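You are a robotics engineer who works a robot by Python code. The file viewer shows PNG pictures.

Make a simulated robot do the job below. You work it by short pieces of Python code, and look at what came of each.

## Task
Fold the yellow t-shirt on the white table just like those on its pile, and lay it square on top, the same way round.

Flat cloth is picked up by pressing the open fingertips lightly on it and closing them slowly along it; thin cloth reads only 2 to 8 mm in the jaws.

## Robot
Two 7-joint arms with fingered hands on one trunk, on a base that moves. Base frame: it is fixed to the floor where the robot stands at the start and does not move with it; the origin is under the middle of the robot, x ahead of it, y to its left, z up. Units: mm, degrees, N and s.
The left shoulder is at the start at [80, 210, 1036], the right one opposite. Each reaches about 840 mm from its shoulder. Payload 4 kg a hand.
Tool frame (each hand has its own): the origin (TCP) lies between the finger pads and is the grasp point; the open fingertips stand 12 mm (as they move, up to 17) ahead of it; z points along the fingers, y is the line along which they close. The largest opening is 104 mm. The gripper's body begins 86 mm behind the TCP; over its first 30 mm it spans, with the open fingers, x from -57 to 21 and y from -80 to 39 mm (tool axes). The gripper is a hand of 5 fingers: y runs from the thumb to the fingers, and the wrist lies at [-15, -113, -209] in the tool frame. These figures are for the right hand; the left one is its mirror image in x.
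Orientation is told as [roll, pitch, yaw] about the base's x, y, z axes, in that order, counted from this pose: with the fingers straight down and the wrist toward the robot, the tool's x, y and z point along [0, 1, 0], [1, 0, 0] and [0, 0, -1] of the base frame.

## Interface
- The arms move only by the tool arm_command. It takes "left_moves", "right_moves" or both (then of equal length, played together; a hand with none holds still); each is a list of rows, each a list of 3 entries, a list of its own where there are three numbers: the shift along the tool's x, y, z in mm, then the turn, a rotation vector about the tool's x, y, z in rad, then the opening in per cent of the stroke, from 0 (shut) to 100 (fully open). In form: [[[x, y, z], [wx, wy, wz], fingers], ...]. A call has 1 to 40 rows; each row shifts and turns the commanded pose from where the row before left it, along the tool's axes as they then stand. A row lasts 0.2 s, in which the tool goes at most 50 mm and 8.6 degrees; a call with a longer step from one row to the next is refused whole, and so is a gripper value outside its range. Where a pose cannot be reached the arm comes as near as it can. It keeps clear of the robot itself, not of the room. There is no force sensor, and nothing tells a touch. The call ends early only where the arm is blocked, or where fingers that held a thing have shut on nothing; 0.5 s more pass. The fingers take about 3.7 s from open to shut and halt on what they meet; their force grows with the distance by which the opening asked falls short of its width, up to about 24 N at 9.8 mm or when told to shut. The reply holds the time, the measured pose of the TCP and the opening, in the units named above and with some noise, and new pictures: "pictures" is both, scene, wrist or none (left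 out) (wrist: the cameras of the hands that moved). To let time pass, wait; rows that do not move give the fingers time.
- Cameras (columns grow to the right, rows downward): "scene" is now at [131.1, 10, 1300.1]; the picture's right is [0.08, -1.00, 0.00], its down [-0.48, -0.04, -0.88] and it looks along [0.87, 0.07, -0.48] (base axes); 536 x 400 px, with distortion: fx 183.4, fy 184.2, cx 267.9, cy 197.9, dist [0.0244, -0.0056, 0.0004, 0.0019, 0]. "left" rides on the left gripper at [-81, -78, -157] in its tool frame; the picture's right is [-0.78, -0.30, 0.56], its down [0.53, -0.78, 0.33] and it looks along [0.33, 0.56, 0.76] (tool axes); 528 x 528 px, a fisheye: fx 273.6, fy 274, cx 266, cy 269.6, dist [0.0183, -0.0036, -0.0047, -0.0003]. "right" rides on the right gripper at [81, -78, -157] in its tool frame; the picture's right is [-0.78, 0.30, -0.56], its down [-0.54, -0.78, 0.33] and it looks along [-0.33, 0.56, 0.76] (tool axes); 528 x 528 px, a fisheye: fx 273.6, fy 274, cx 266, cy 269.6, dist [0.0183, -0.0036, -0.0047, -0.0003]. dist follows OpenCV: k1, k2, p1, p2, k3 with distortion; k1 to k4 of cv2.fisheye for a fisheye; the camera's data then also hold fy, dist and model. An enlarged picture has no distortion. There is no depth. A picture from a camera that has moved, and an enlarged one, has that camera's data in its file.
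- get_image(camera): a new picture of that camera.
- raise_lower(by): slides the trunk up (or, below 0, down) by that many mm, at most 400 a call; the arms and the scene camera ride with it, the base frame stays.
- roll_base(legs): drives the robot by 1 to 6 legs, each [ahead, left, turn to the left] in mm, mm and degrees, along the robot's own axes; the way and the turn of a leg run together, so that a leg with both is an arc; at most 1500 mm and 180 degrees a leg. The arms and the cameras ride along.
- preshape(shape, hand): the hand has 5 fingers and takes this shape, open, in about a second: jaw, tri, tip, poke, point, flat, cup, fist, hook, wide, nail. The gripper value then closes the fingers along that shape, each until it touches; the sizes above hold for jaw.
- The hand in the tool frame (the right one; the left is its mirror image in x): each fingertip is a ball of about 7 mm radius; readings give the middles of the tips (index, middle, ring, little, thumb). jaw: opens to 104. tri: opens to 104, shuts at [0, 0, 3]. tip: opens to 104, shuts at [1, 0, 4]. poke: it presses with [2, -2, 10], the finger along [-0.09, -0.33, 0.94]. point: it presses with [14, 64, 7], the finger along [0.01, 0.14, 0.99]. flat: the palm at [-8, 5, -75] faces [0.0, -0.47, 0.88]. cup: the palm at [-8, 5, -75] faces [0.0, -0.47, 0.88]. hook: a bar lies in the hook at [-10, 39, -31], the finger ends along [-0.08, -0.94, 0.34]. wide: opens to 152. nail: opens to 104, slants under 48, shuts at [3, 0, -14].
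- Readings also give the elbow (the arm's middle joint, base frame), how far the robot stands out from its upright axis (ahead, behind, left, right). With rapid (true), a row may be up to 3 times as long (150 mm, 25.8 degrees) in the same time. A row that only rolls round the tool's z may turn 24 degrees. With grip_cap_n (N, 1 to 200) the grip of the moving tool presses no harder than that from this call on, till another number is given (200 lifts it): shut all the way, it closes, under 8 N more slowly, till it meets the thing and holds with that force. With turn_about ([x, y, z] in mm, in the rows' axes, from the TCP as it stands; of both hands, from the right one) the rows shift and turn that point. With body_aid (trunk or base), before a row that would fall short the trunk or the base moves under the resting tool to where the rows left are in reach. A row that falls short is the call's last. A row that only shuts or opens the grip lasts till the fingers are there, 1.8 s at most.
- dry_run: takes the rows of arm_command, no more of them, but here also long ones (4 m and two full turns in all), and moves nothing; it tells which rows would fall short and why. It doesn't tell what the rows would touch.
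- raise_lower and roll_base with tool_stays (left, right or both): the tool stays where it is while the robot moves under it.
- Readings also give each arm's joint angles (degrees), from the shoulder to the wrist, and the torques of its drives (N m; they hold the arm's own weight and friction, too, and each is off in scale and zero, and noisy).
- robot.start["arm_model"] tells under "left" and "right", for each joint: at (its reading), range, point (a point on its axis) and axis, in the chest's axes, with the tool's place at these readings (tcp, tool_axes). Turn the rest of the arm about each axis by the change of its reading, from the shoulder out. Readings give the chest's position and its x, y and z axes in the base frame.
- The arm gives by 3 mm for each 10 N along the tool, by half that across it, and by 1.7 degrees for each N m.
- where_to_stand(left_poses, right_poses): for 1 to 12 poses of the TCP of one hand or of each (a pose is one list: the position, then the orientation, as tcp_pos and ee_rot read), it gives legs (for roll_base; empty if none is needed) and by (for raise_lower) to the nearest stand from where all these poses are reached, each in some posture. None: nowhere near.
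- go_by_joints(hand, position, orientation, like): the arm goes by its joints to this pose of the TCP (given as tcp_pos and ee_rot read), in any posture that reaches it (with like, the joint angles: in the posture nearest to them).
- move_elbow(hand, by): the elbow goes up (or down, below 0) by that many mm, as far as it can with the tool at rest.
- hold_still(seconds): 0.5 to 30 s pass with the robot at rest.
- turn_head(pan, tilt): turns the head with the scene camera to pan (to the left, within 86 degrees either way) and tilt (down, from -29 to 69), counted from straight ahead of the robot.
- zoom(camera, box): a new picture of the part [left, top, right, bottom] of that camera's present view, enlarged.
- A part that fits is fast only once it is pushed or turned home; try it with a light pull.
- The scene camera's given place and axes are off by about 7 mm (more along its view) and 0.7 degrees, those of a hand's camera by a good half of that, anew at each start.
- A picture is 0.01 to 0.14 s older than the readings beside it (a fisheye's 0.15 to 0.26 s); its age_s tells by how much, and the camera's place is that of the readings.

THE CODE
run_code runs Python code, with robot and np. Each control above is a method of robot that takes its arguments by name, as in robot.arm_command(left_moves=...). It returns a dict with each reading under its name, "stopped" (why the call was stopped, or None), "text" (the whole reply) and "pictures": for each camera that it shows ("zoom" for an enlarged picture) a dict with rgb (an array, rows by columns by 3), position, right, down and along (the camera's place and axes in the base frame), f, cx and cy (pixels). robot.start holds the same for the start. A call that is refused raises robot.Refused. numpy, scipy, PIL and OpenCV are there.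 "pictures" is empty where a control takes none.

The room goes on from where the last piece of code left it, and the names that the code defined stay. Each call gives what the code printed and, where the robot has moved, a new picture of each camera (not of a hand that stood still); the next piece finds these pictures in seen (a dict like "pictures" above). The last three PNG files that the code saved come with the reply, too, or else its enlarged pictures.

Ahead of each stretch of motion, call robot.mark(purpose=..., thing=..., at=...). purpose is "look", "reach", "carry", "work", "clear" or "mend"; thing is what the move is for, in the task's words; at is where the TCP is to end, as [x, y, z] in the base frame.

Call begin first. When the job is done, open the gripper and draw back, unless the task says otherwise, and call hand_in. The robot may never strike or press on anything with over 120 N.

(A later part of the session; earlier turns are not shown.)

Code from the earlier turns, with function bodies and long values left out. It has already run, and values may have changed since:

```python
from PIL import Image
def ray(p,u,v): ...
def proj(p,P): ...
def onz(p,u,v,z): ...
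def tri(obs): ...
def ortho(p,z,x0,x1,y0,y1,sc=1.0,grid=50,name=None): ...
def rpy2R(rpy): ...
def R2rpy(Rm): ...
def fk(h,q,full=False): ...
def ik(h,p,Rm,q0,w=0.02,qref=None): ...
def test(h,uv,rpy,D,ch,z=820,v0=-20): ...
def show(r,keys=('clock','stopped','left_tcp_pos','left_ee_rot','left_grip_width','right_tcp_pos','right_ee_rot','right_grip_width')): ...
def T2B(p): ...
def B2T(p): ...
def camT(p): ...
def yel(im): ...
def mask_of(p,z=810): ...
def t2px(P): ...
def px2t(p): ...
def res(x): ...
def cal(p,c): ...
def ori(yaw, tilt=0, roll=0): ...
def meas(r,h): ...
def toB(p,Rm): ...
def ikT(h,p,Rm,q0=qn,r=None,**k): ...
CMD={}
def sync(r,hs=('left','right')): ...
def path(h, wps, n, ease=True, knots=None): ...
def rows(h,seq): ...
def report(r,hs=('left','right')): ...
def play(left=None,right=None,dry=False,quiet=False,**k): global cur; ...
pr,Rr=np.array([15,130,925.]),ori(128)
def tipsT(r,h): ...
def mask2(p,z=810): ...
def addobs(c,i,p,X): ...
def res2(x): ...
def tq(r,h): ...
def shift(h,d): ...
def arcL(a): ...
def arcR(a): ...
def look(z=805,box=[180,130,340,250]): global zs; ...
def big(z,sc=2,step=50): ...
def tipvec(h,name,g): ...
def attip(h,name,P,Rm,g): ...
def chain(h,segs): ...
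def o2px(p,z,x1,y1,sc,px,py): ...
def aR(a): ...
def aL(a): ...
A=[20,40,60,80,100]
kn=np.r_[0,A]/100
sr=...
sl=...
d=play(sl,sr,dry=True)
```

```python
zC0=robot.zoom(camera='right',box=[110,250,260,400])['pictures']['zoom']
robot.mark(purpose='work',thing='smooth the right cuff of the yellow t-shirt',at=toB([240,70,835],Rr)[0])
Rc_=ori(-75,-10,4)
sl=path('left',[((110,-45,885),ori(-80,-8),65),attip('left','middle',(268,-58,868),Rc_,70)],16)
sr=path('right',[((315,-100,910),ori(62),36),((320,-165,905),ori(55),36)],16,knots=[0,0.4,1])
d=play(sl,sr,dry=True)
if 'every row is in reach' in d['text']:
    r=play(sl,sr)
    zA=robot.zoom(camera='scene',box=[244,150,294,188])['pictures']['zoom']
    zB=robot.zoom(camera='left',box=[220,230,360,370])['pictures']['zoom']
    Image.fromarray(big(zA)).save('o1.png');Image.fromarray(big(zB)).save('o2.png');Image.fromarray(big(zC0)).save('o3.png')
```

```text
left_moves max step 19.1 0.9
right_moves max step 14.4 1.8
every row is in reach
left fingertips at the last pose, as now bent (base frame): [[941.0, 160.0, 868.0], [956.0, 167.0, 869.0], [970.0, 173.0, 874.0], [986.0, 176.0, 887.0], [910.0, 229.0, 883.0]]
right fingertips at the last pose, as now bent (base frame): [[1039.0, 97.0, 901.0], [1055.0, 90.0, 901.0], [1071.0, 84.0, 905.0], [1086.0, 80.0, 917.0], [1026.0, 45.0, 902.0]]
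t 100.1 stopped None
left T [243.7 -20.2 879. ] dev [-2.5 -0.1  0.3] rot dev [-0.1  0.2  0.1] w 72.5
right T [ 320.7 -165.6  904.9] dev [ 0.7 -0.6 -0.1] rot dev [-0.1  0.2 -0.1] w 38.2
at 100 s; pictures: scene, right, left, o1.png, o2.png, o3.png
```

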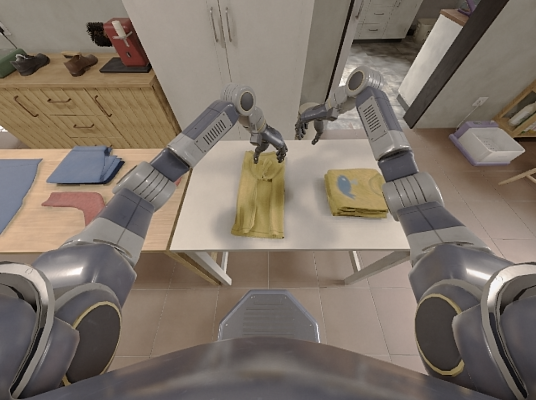

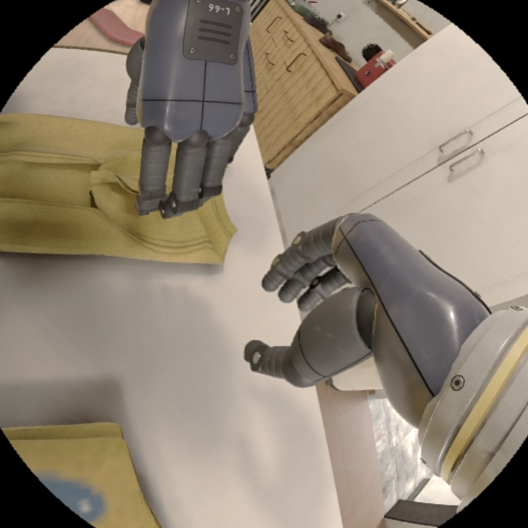

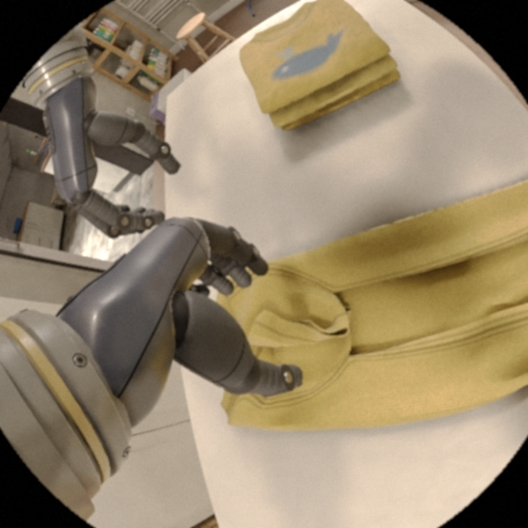

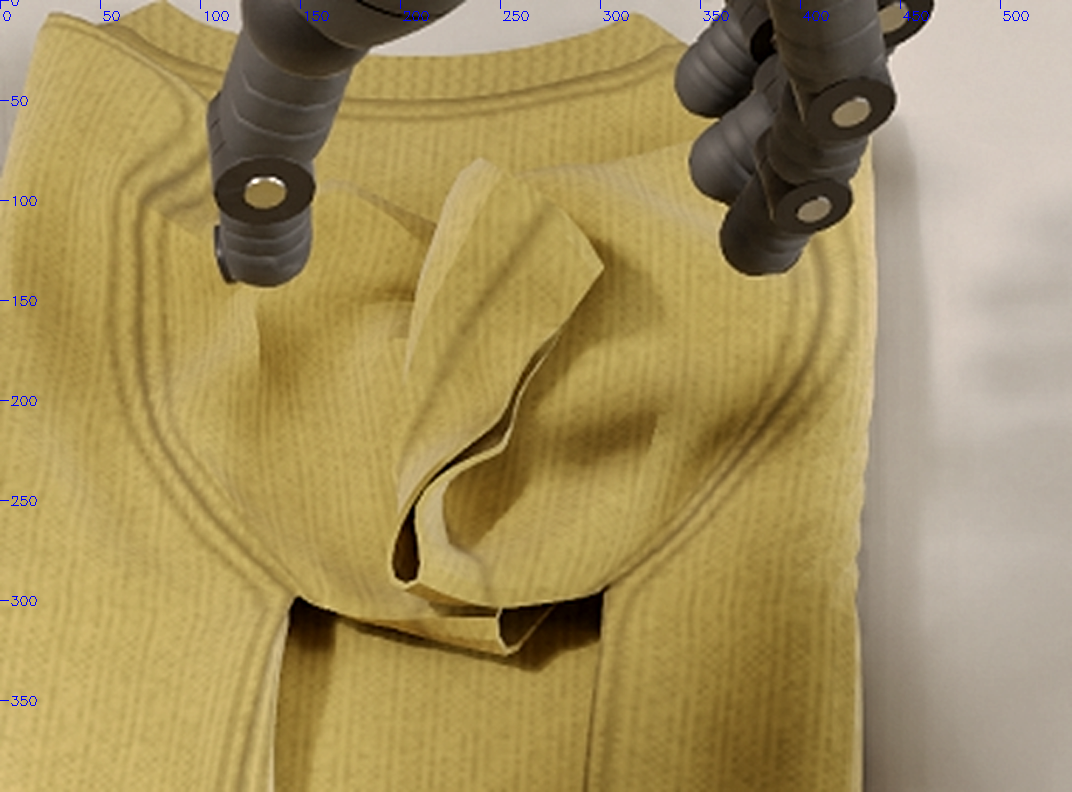

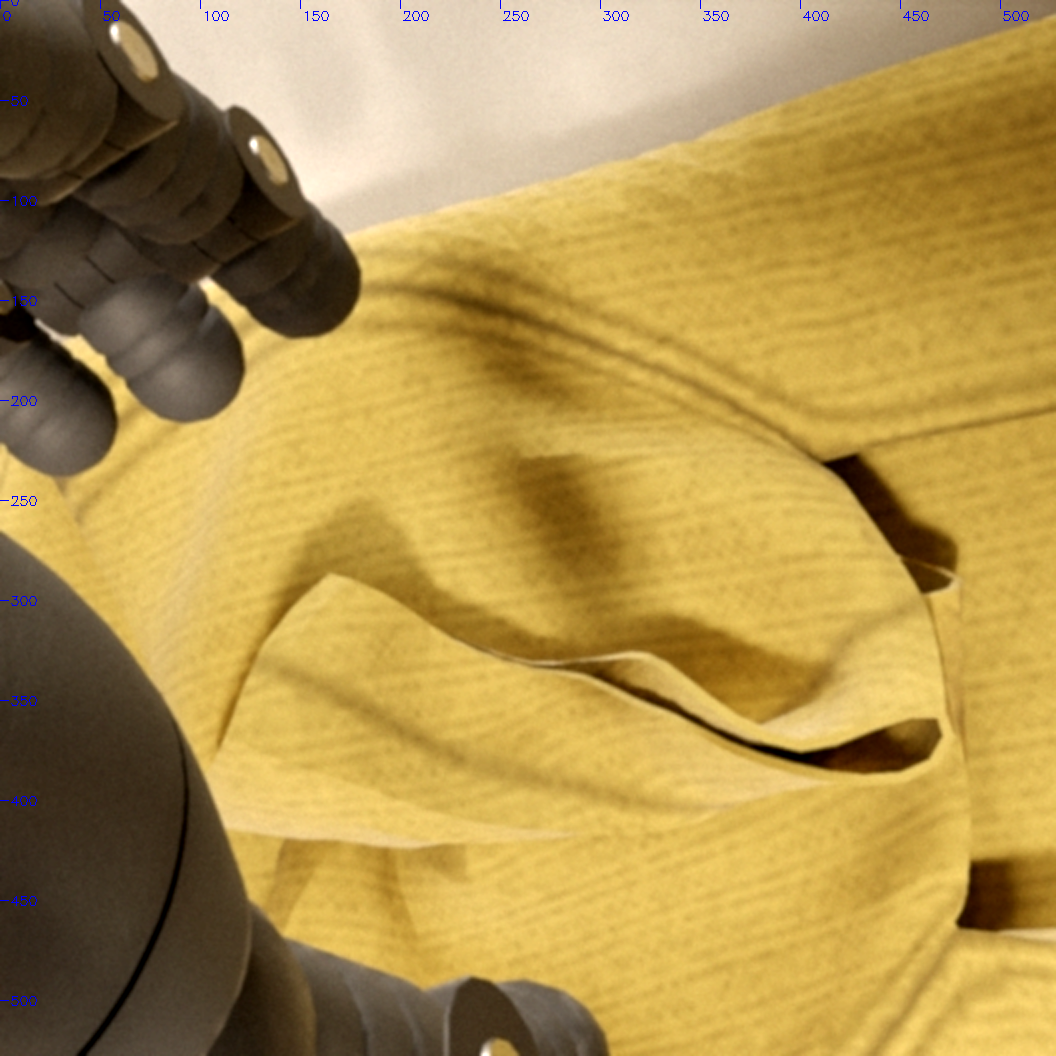

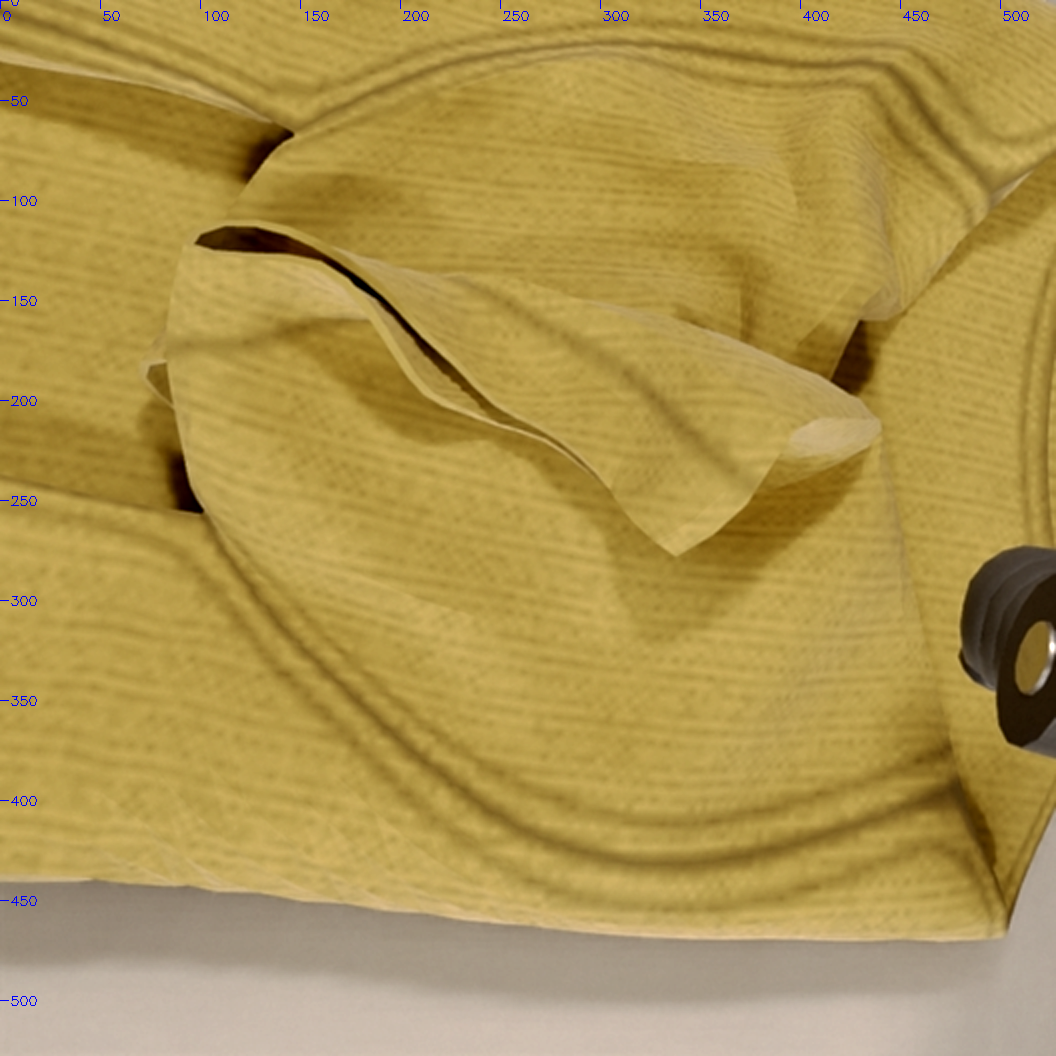

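```python
A_,B_,C_=cal(zA,'scene'),cal(zB,'left'),cal(zC0,'right')
for n,a,b,c in [('tip',(301,133),(166,287),(338,277)),('lower corner',(203,291),(470,365),(98,122)),('mid',(251,223),(320,326),(218,200)),('curl top',(240,80),None,(440,212)),('armpit R',(302,295),(413,231),(101,256)),('armpit L',(148,298),(479,461),(147,67)),('dimple',(325,215),(255,229),None)]:
    print(n,tri([(P,*q) for P,q in((A_,a),(B_,b),(C_,c)) if q]))
```

```text
tip (array([274.9, -36.7, 831.9]), [0.8, 0.6, 1.2])
lower corner (array([205.2,  -1.6, 825.2]), [1.1, 0.7, 1.8])
mid (array([239.5, -18.1, 822.2]), [0.7, 0.6, 1.1])
curl top (array([306. , -13.8, 828.8]), [0.5, 0.5])
armpit R (array([213.9, -36.1, 812.2]), [0.6, 1.0, 1.1])
armpit L (array([213.7,  19.4, 811. ]), [0.6, 0.5, 0.8])
dimple (array([255. , -46.6, 811.1]), [1.7, 1.7])
at 100 s; pictures: none, as the robot has not moved
```

```python
Rc_=ori(-75,-10,2)
def mid(P): return attip('left','middle',P,Rc_,70)
sl=chain('left',[([mid((270,-57,830)),mid((268,-47,820.5)),mid((263,-22,820)),mid((258,0,821)),mid((256,14,826)),mid((255,26,822)),mid((255,28,816))],20,{}),
                 ([mid((256,30,838)),((270,85,890),ori(-60,-3),40)],9,{})])
d=play(sl,dry=True)
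if 'every row is in reach' in d['text']:
    r=play(sl)
    a=look()
    b=ortho(cal(robot.get_image(camera='right')['pictures']['right'],'right'),805,-60,440,-260,200,1.6,50)
    Image.fromarray(np.hstack([a,b])).save('o1.png')
    zA=robot.zoom(camera='scene',box=[225,143,305,203])['pictures']['zoom']
    Image.fromarray(big(zA)).save('o2.png')
```

```text
left_moves max step 11.2 3.3
every row is in reach
left fingertips at the last pose, as now bent (base frame): [[953.0, 267.0, 885.0], [966.0, 279.0, 885.0], [979.0, 289.0, 889.0], [990.0, 299.0, 902.0], [898.0, 335.0, 890.0]]
t 106.4 stopped None
left T [267.5  85.2 891.1] dev [-2.5  0.2  1.1] rot dev [ 0.3 -0.1  0.1] w 40.7
at 106 s; pictures: scene, left, o1.png, o2.png
```

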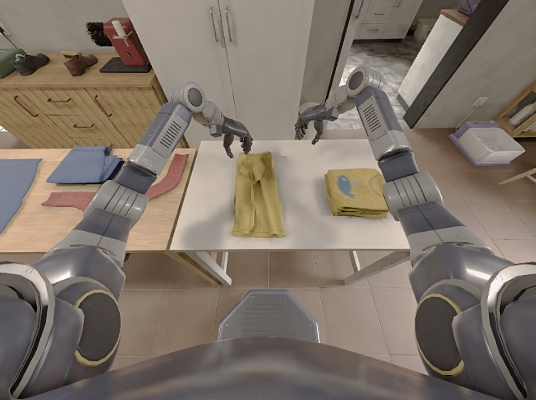

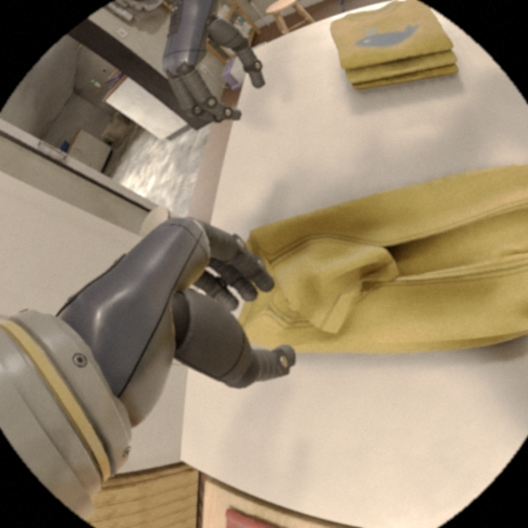

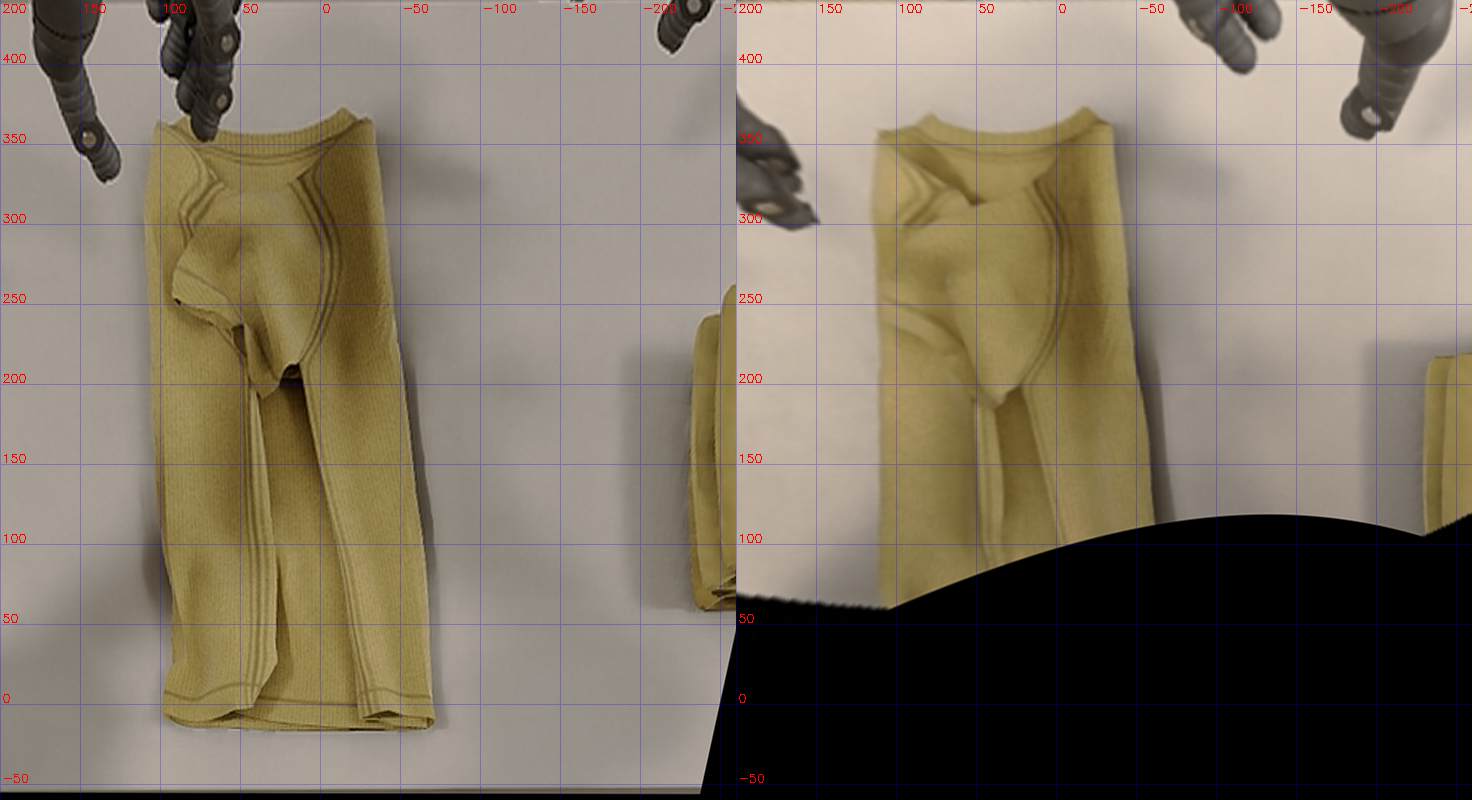

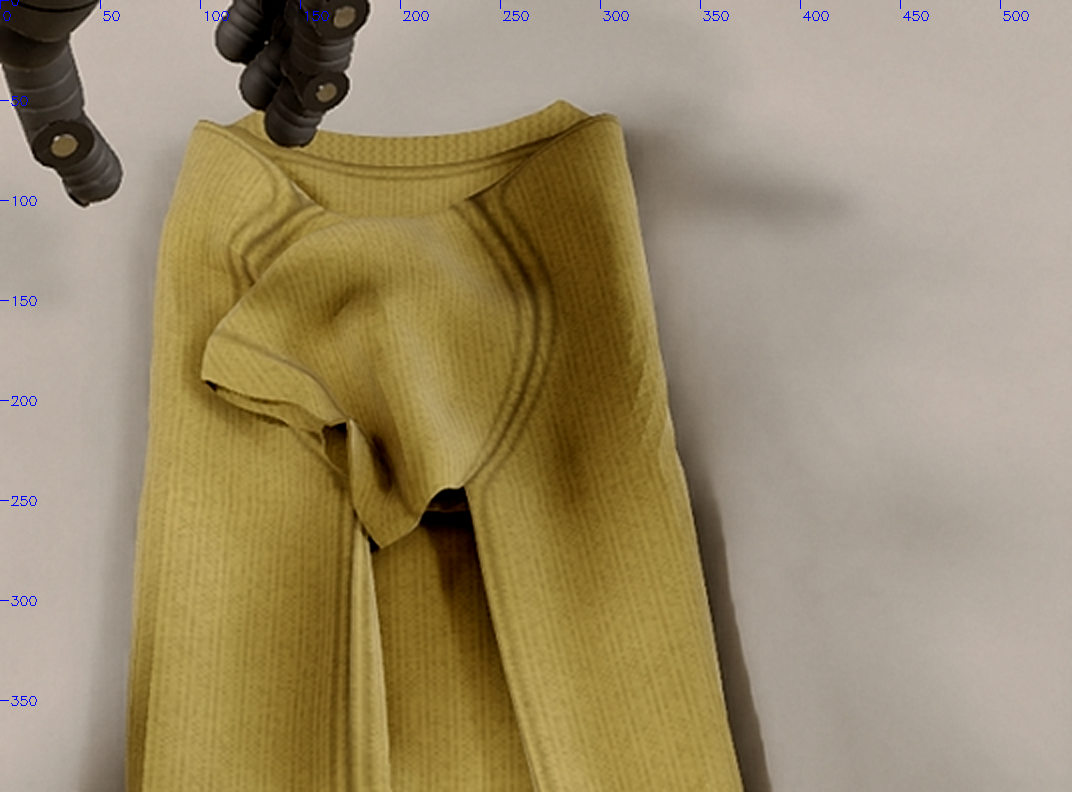

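```python
pl_=cal(robot.get_image(camera='left')['pictures']['left'],'left')
zB=robot.zoom(camera='left',box=[235,190,425,380])['pictures']['zoom']
zC=robot.zoom(camera='right',box=[70,100,250,280])['pictures']['zoom']
Image.fromarray(big(zB)).save('o1.png');Image.fromarray(big(zC)).save('o2.png')
```

```text
at 106 s; pictures: o1.png, o2.png
```

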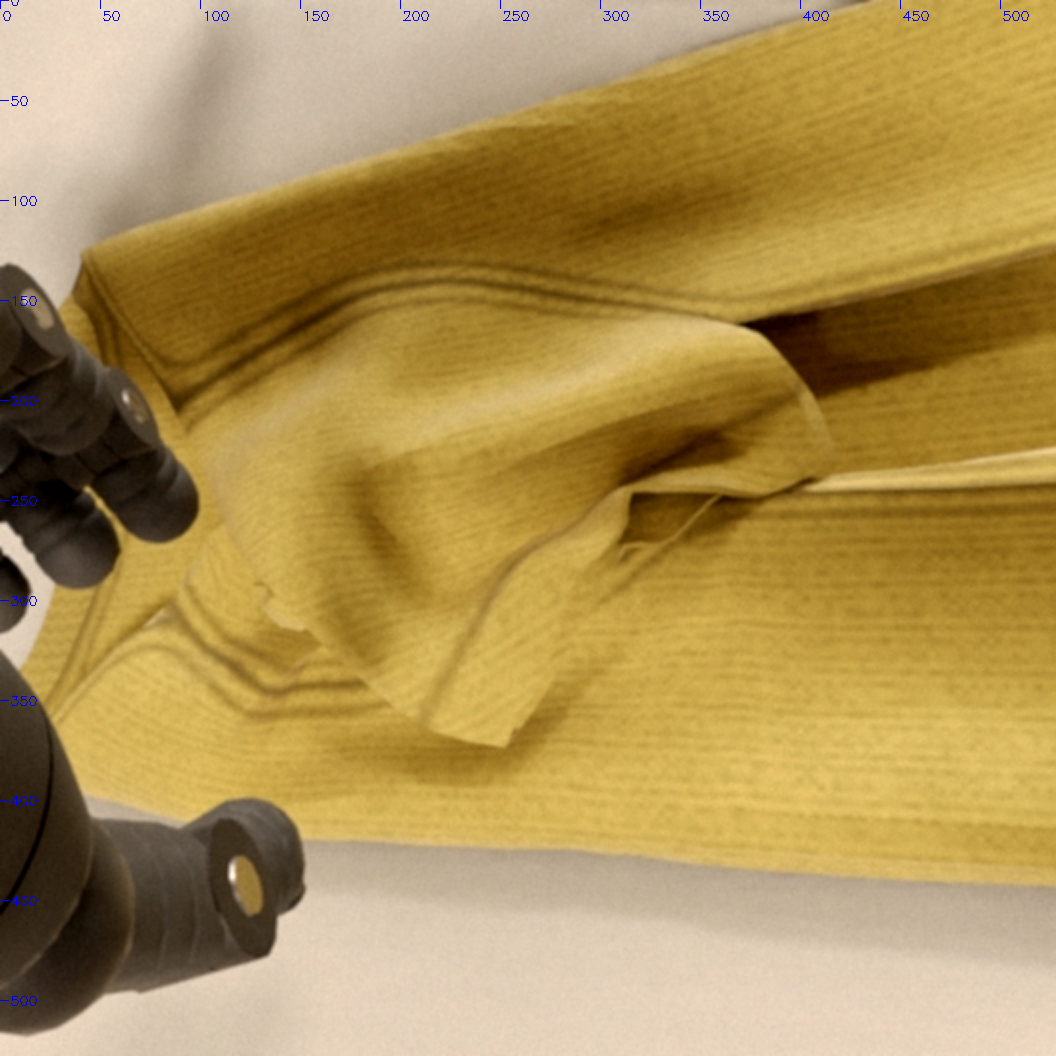

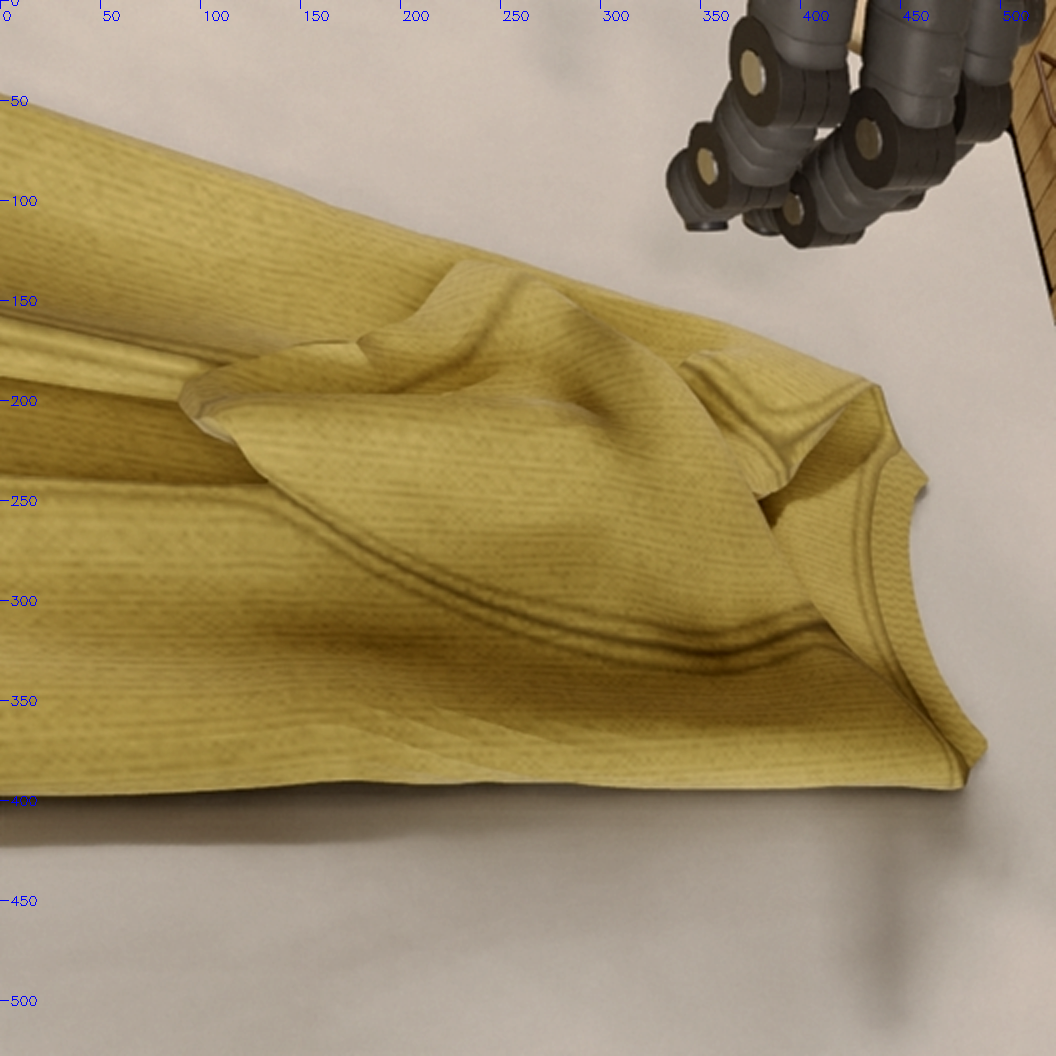

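```python
A_,B_,C_=cal(zA,'scene'),cal(zB,'left'),cal(zC,'right')
for n,a,b,c in [('tip',(103,190),(254,372),(228,130)),('lower corner',(187,273),(415,229),(90,200)),('armpit R',(234,243),(372,161),(135,241)),('seam top',(238,99),(88,203),(410,312)),('fold end R',(306,57),(43,125),None),('fold end L',(99,61),None,(440,193)),('neck R',(281,50),None,(493,371)),('cuff peak',(174,210),(312,246),(178,171)),('Lseam',(155,104),(88,302),(385,247))]:
    print(n,tri([(P,*q) for P,q in((A_,a),(B_,b),(C_,c)) if q]))
# armhole seam: match curve between scene and right views
seamA=[(250,112),(262,135),(268,160),(266,185),(258,208),(246,230)]
seamC=np.array([(410,312),(385,320),(355,327),(320,323),(285,314),(250,303),(210,285),(170,263),(135,241)],float)
t=np.linspace(0,len(seamC)-1,200);sc_=np.stack([np.interp(t,range(len(seamC)),seamC[:,i]) for i in(0,1)],1)
for a in seamA:
    best=min((tri([(A_,*a),(C_,*c)]) for c in sc_),key=lambda x:x[1][0]);print(a,best)
```

```text
tip (array([238.4,  87.5, 820.9]), [0.7, 1.0, 1.1])
lower corner (array([186.6,  35.8, 810.2]), [1.3, 0.9, 1.2])
armpit R (array([200.5,  11.1, 819.1]), [0.7, 1.4, 0.8])
seam top (array([326.4,  12.4, 806. ]), [0.9, 1.2, 1.3])
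fold end R (array([358.3, -31. , 810.7]), [0.8, 0.8])
fold end L (array([353.1,  99.8, 813.9]), [0.3, 0.3])
neck R (array([377.1, -15.4, 800.1]), [0.3, 0.3])
cuff peak (array([216.9,  44.6, 829.2]), [0.3, 0.5, 0.4])
Lseam (array([321.2,  61.1, 803.5]), [3.6, 1.8, 5.0])
(250, 112) (array([312.6,   3.7, 809. ]), [0.1, 0.1])
(262, 135) (array([294.9,  -3.9, 807.3]), [0.1, 0.1])
(268, 160) (array([272.1,  -7.7, 809.9]), [0.0, 0.0])
(266, 185) (array([249.3,  -6.7, 813.3]), [0.0, 0.0])
(258, 208) (array([229.5,  -2.3, 815.9]), [0.0, 0.0])
(246, 230) (array([207. ,   4. , 823.5]), [0.0, 0.0])
at 106 s; pictures: none, as the robot has not moved
```

```python
robot.mark(purpose='mend',thing='right fold of the yellow t-shirt, rolled too far in',at=toB([275,-92,822],Rr)[0])
Rh=ori(-70,-5);Rd=ori(88,-9)
def rm(P): return attip('right','middle',P,Rd,55)
sl=path('left',[attip('left','middle',(314,94,850),Rh,25),attip('left','middle',(316,92,808.5),Rh,25)],15)
sr=path('right',[rm((290,-25,860)),rm((286,-6,828)),rm((286,-6,812.5))],15)
d=play(sl,sr,dry=True)
if 'every row is in reach' in d['text']:
    r=play(sl,sr);print(tipsT(r,'left').round(1),tipsT(r,'right').round(1))
    r=play(right=path('right',[rm((286,-32,812.5))],7))
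    a=look()
    b=ortho(cal(robot.get_image(camera='right')['pictures']['right'],'right'),805,-60,440,-260,200,1.6,50)
    Image.fromarray(np.hstack([a,b])).save('o1.png')
    zC=robot.zoom(camera='right',box=[150,180,370,400])['pictures']['zoom'];Image.fromarray(zC['rgb']).save('o2.png')
```

```text
left_moves max step 7.7 1.7
right_moves max step 14.7 4.2
every row is in reach
left fingertips at the last pose, as now bent (base frame): [[961.0, 305.0, 809.0], [976.0, 313.0, 808.0], [990.0, 321.0, 812.0], [1004.0, 327.0, 824.0], [937.0, 354.0, 814.0]]
right fingertips at the last pose, as now bent (base frame): [[951.0, 205.0, 814.0], [968.0, 208.0, 814.0], [985.0, 212.0, 818.0], [999.0, 218.0, 829.0], [968.0, 155.0, 823.0]]
t 110.5 stopped None
left T [297.3 106.6 816.4] dev [-1.7 -0.   2.2] rot dev [ 0.  -0.3 -0. ] w 25.8
right T [273.7 -40.6 821.8] dev [-0.1 -0.5 -0.2] rot dev [-0.2  0.3 -0. ] w 55.4
[[298.4  87.6 810.7]
 [315.6  92.3 810.2]
 [330.4  96.3 814.6]
 [345.5  98.9 826.5]
 [290.2 126.5 815.8]] [[269.1  -6.9 811.8]
 [285.5  -6.5 811.8]
 [303.8  -6.  815.7]
 [319.3  -1.6 827.5]
 [272.9 -76.4 825.4]]
t 112.3 stopped None
right T [273.7 -66.8 822.4] dev [-0.1 -0.7  0.4] rot dev [-0.2  0.3  0.1] w 55.6
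at 113 s; pictures: scene, right, left, o1.png, o2.png
```

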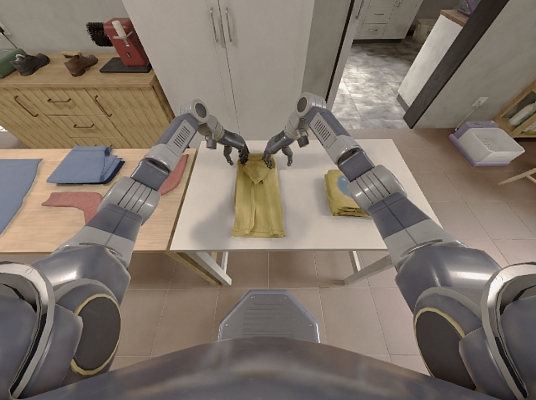

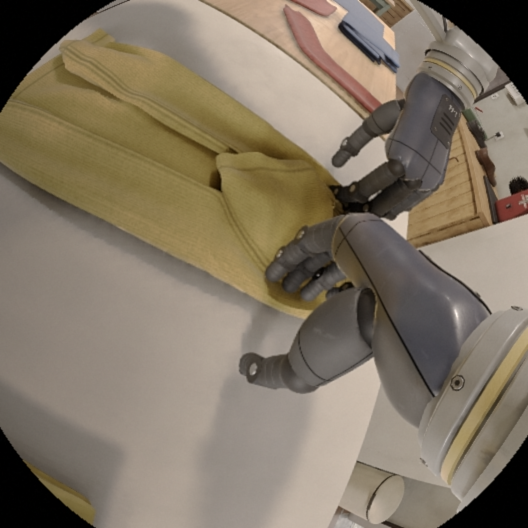

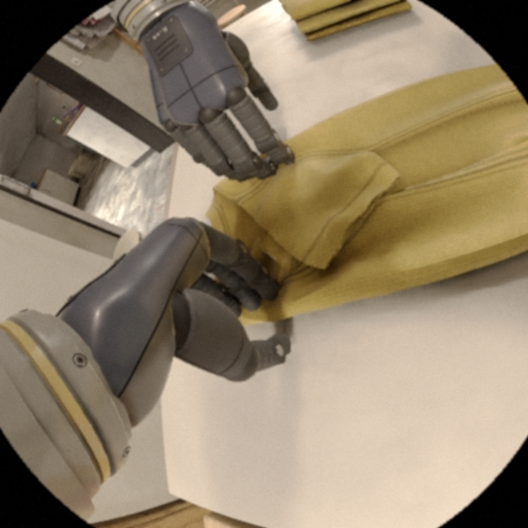

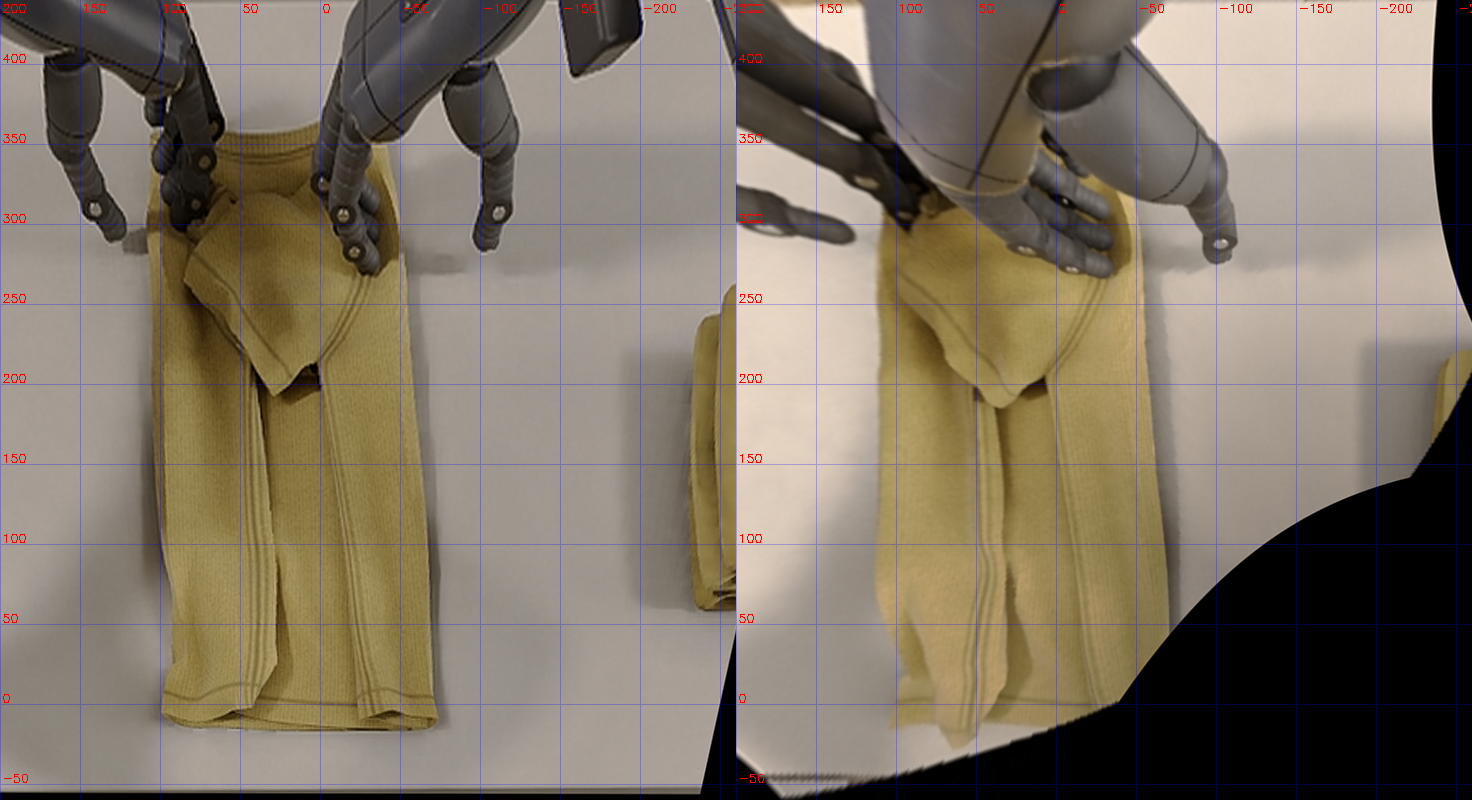

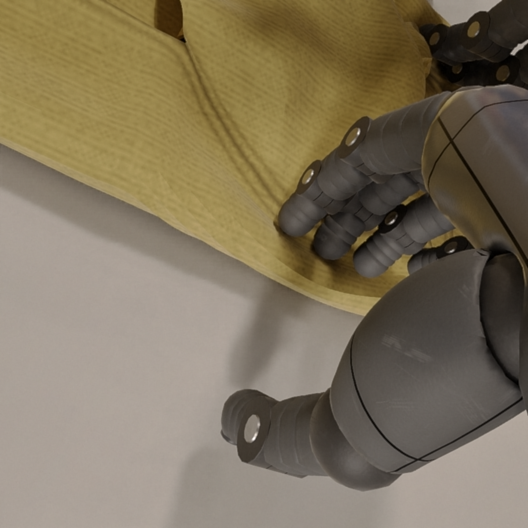

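```python
r=play(right=path('right',[rm((286,-57,811.5))],7))
a=look()
b=ortho(cal(robot.get_image(camera='right')['pictures']['right'],'right'),805,-60,440,-260,200,1.6,50)
Image.fromarray(np.hstack([a,b])).save('o1.png')
zC=robot.zoom(camera='right',box=[150,180,370,400])['pictures']['zoom'];Image.fromarray(zC['rgb']).save('o2.png')
```

```text
t 114.7 stopped None
right T [273.7 -91.8 821.5] dev [-0.1 -0.7  0.5] rot dev [-0.1  0.2 -0. ] w 55.9
at 115 s; pictures: scene, right, o1.png, o2.png
```

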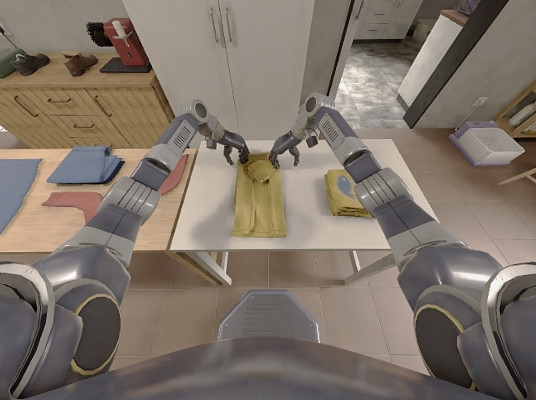

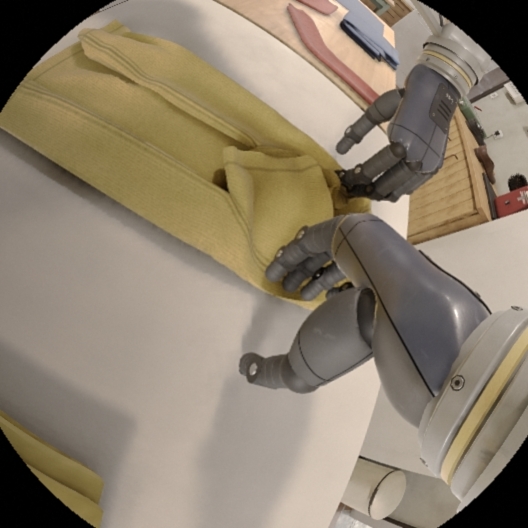

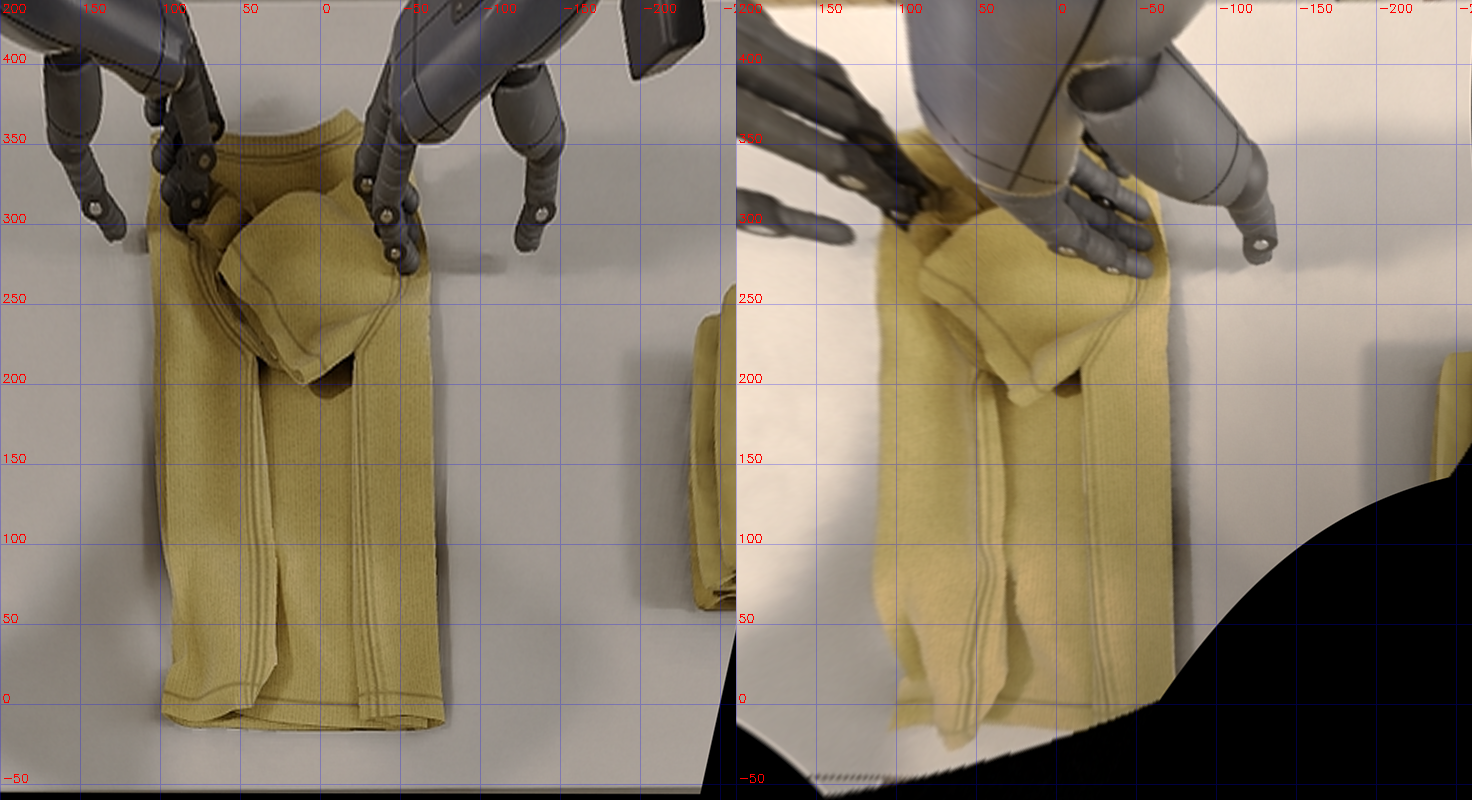

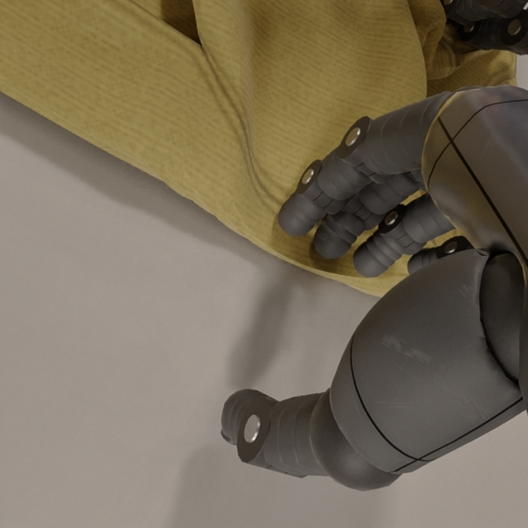

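```python
robot.mark(purpose='reach',thing='collar of the yellow t-shirt',at=toB([340,28,812],Rr)[0])
sl=path('left',[(CMD['left'][0]+[0,3,30],None,25),((245,190,880),ori(-72),30),((170,270,890),ori(-75),36)],20)
sr=path('right',[(CMD['right'][0]+[0,0,32],None,52),((315,-30,880),ori(45,-3),36),((338,27,855),ori(4,1),27)],20)
d=play(sl,sr,dry=True)
if 'every row is in reach' in d['text']:
    r=play(sl,sr)
    a=look()
    b=ortho(cal(robot.get_image(camera='right')['pictures']['right'],'right'),803,-60,440,-260,200,1.6,50)
    Image.fromarray(np.hstack([a,b])).save('o1.png')
    zC=robot.zoom(camera='right',box=[170,260,410,500])['pictures']['zoom'];Image.fromarray(big(zC)).save('o2.png')
```

```text
left_moves max step 19.6 0.8
right_moves max step 13.8 6.1
every row is in reach
left fingertips at the last pose, as now bent (base frame): [[795.0, 440.0, 886.0], [809.0, 448.0, 886.0], [823.0, 454.0, 890.0], [838.0, 460.0, 903.0], [780.0, 479.0, 887.0]]
right fingertips at the last pose, as now bent (base frame): [[1042.0, 277.0, 851.0], [1048.0, 261.0, 851.0], [1052.0, 245.0, 855.0], [1059.0, 231.0, 867.0], [975.0, 251.0, 851.0]]
t 119.7 stopped None
left T [167.8 269.9 890.3] dev [-2.2 -0.1  0.3] rot dev [-0.1  0.1  0.3] w 36.3
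right T [338.1  26.9 854.8] dev [ 0.1 -0.1 -0.2] rot dev [-0.   0.3  0.1] w 29.2
at 120 s; pictures: scene, right, left, o1.png, o2.png
```

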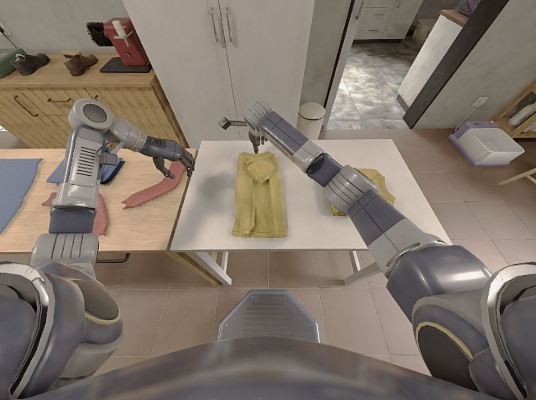

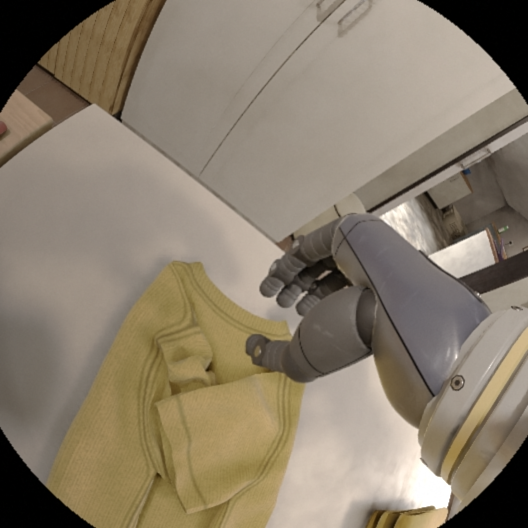

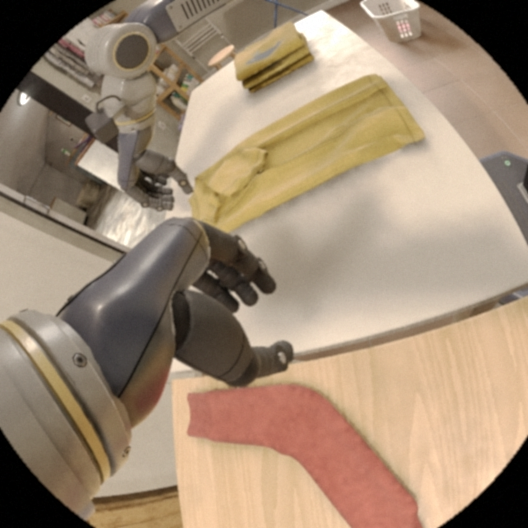

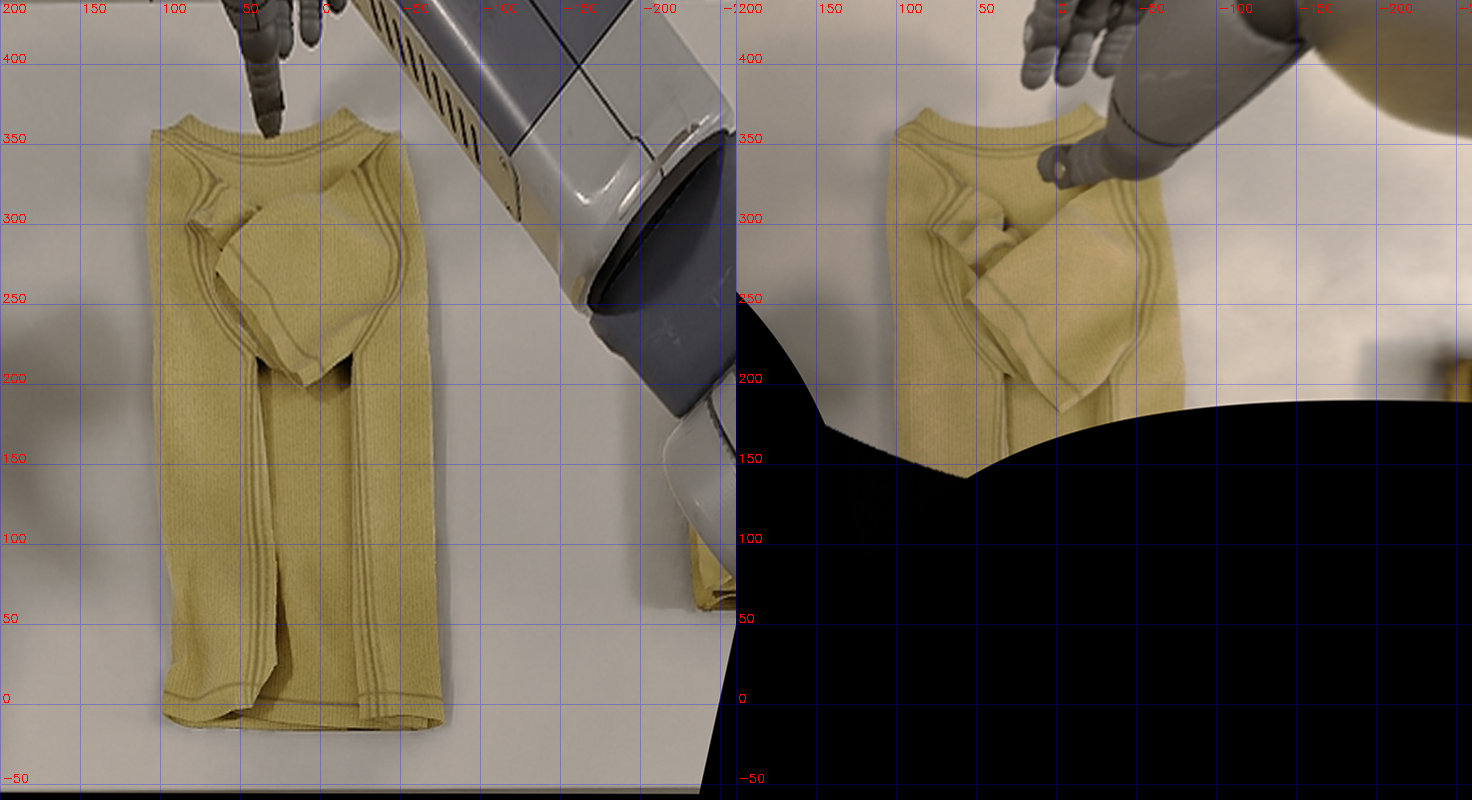

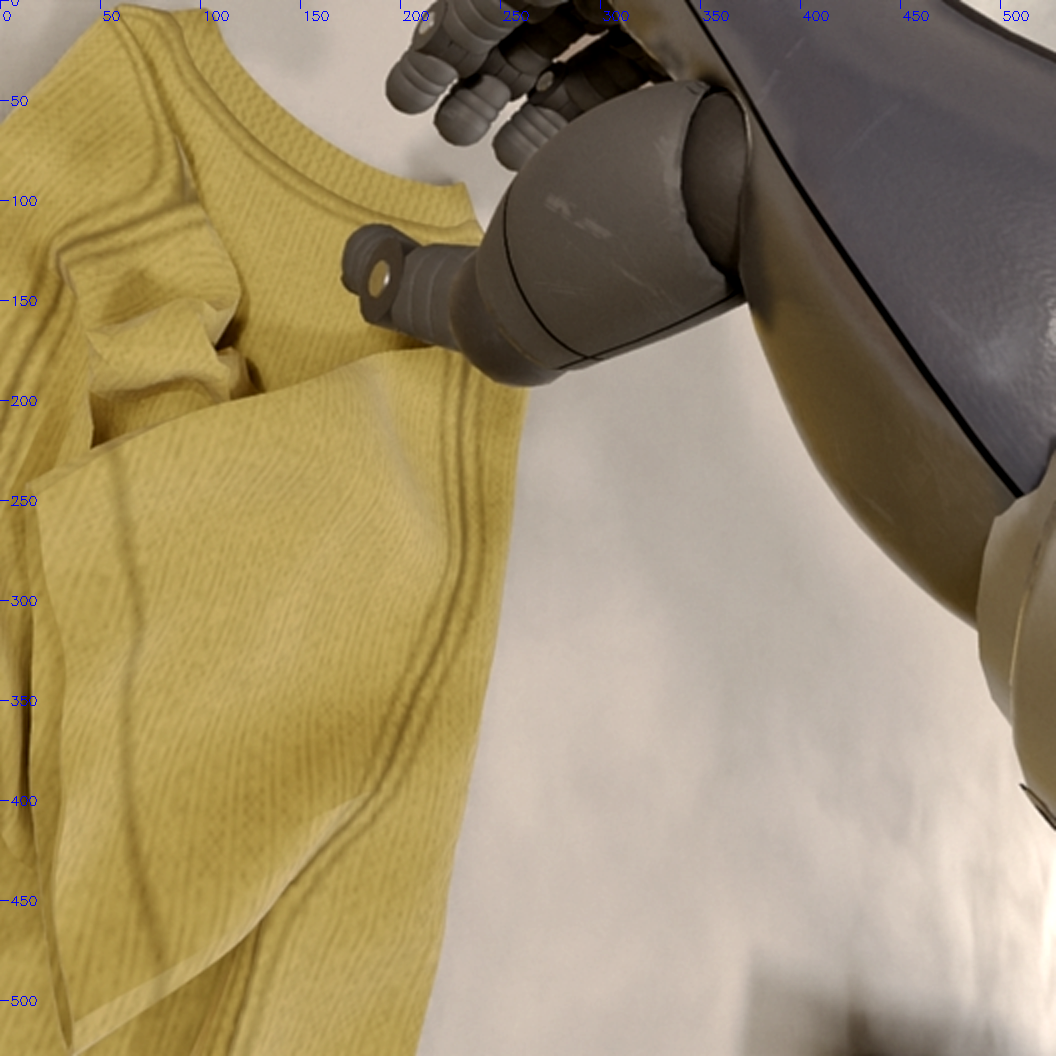

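```python
def aH(a):
    f=a/180;c,s_=np.cos(np.radians(a)),np.sin(np.radians(a))
    u=176+149*c
    return ((u,11+17*(u-27)/298,811+118*s_+25*f),ori(3+3*f,1+47*f),0)
d=play(right=path('right',[((336,29,812),ori(3,1),25)]+[aH(a) for a in range(0,181,20)],36),dry=True)
if 'every row is in reach' in d['text']:
    sr=path('right',[((336.5,30,828),ori(3,1),24),((336.5,30,810.5),ori(3,1),24)],8)
    r=play(right=sr);print(tipsT(r,'right').round(1))
    robot.mark(purpose='work',thing='fold the yellow t-shirt in half, collar to hem',at=toB(aH(180)[0],Rr)[0])
    sr=path('right',[(shift('right',[0,-11,0]),ori(3,2),0)],10,ease=False);sr+=[sr[-1]]*4
    r=play(right=sr,grip_cap_n=7);print(r['right_fingertips'])
    zC=robot.zoom(camera='right',box=[190,240,350,400])['pictures']['zoom']
    zB=robot.zoom(camera='left',box=[140,130,260,250])['pictures']['zoom']
```

```text
right_moves max step 17.9 1.8
every row is in reach
right fingertips at the last pose, as now bent (base frame): [[724.0, 187.0, 850.0], [730.0, 171.0, 850.0], [733.0, 154.0, 853.0], [731.0, 138.0, 863.0], [698.0, 172.0, 818.0]]
t 121.8 stopped None
right T [336.4  30.2 812.6] dev [-0.1  0.2  2.1] rot dev [-0.2  0.3  0.2] w 27.1
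[[356.   36.6 809.3]
 [357.1  20.  809. ]
 [357.5   4.3 812.8]
 [360.8 -11.4 824.4]
 [316.9  27.7 809. ]]
t 124.7 stopped None
right T [325.6  29.6 811.1] dev [0.1 0.1 0.8] rot dev [-0.3  0.3  0.2] w 7.8
[[6.0, 9.1, 2.6], [-10.7, 7.8, 3.4], [-26.7, 4.7, 0.0], [-43.4, 8.3, -12.3], [1.3, -4.5, 1.1]]
at 125 s; pictures: scene, right, 179_zoom.png, 180_zoom.png
```

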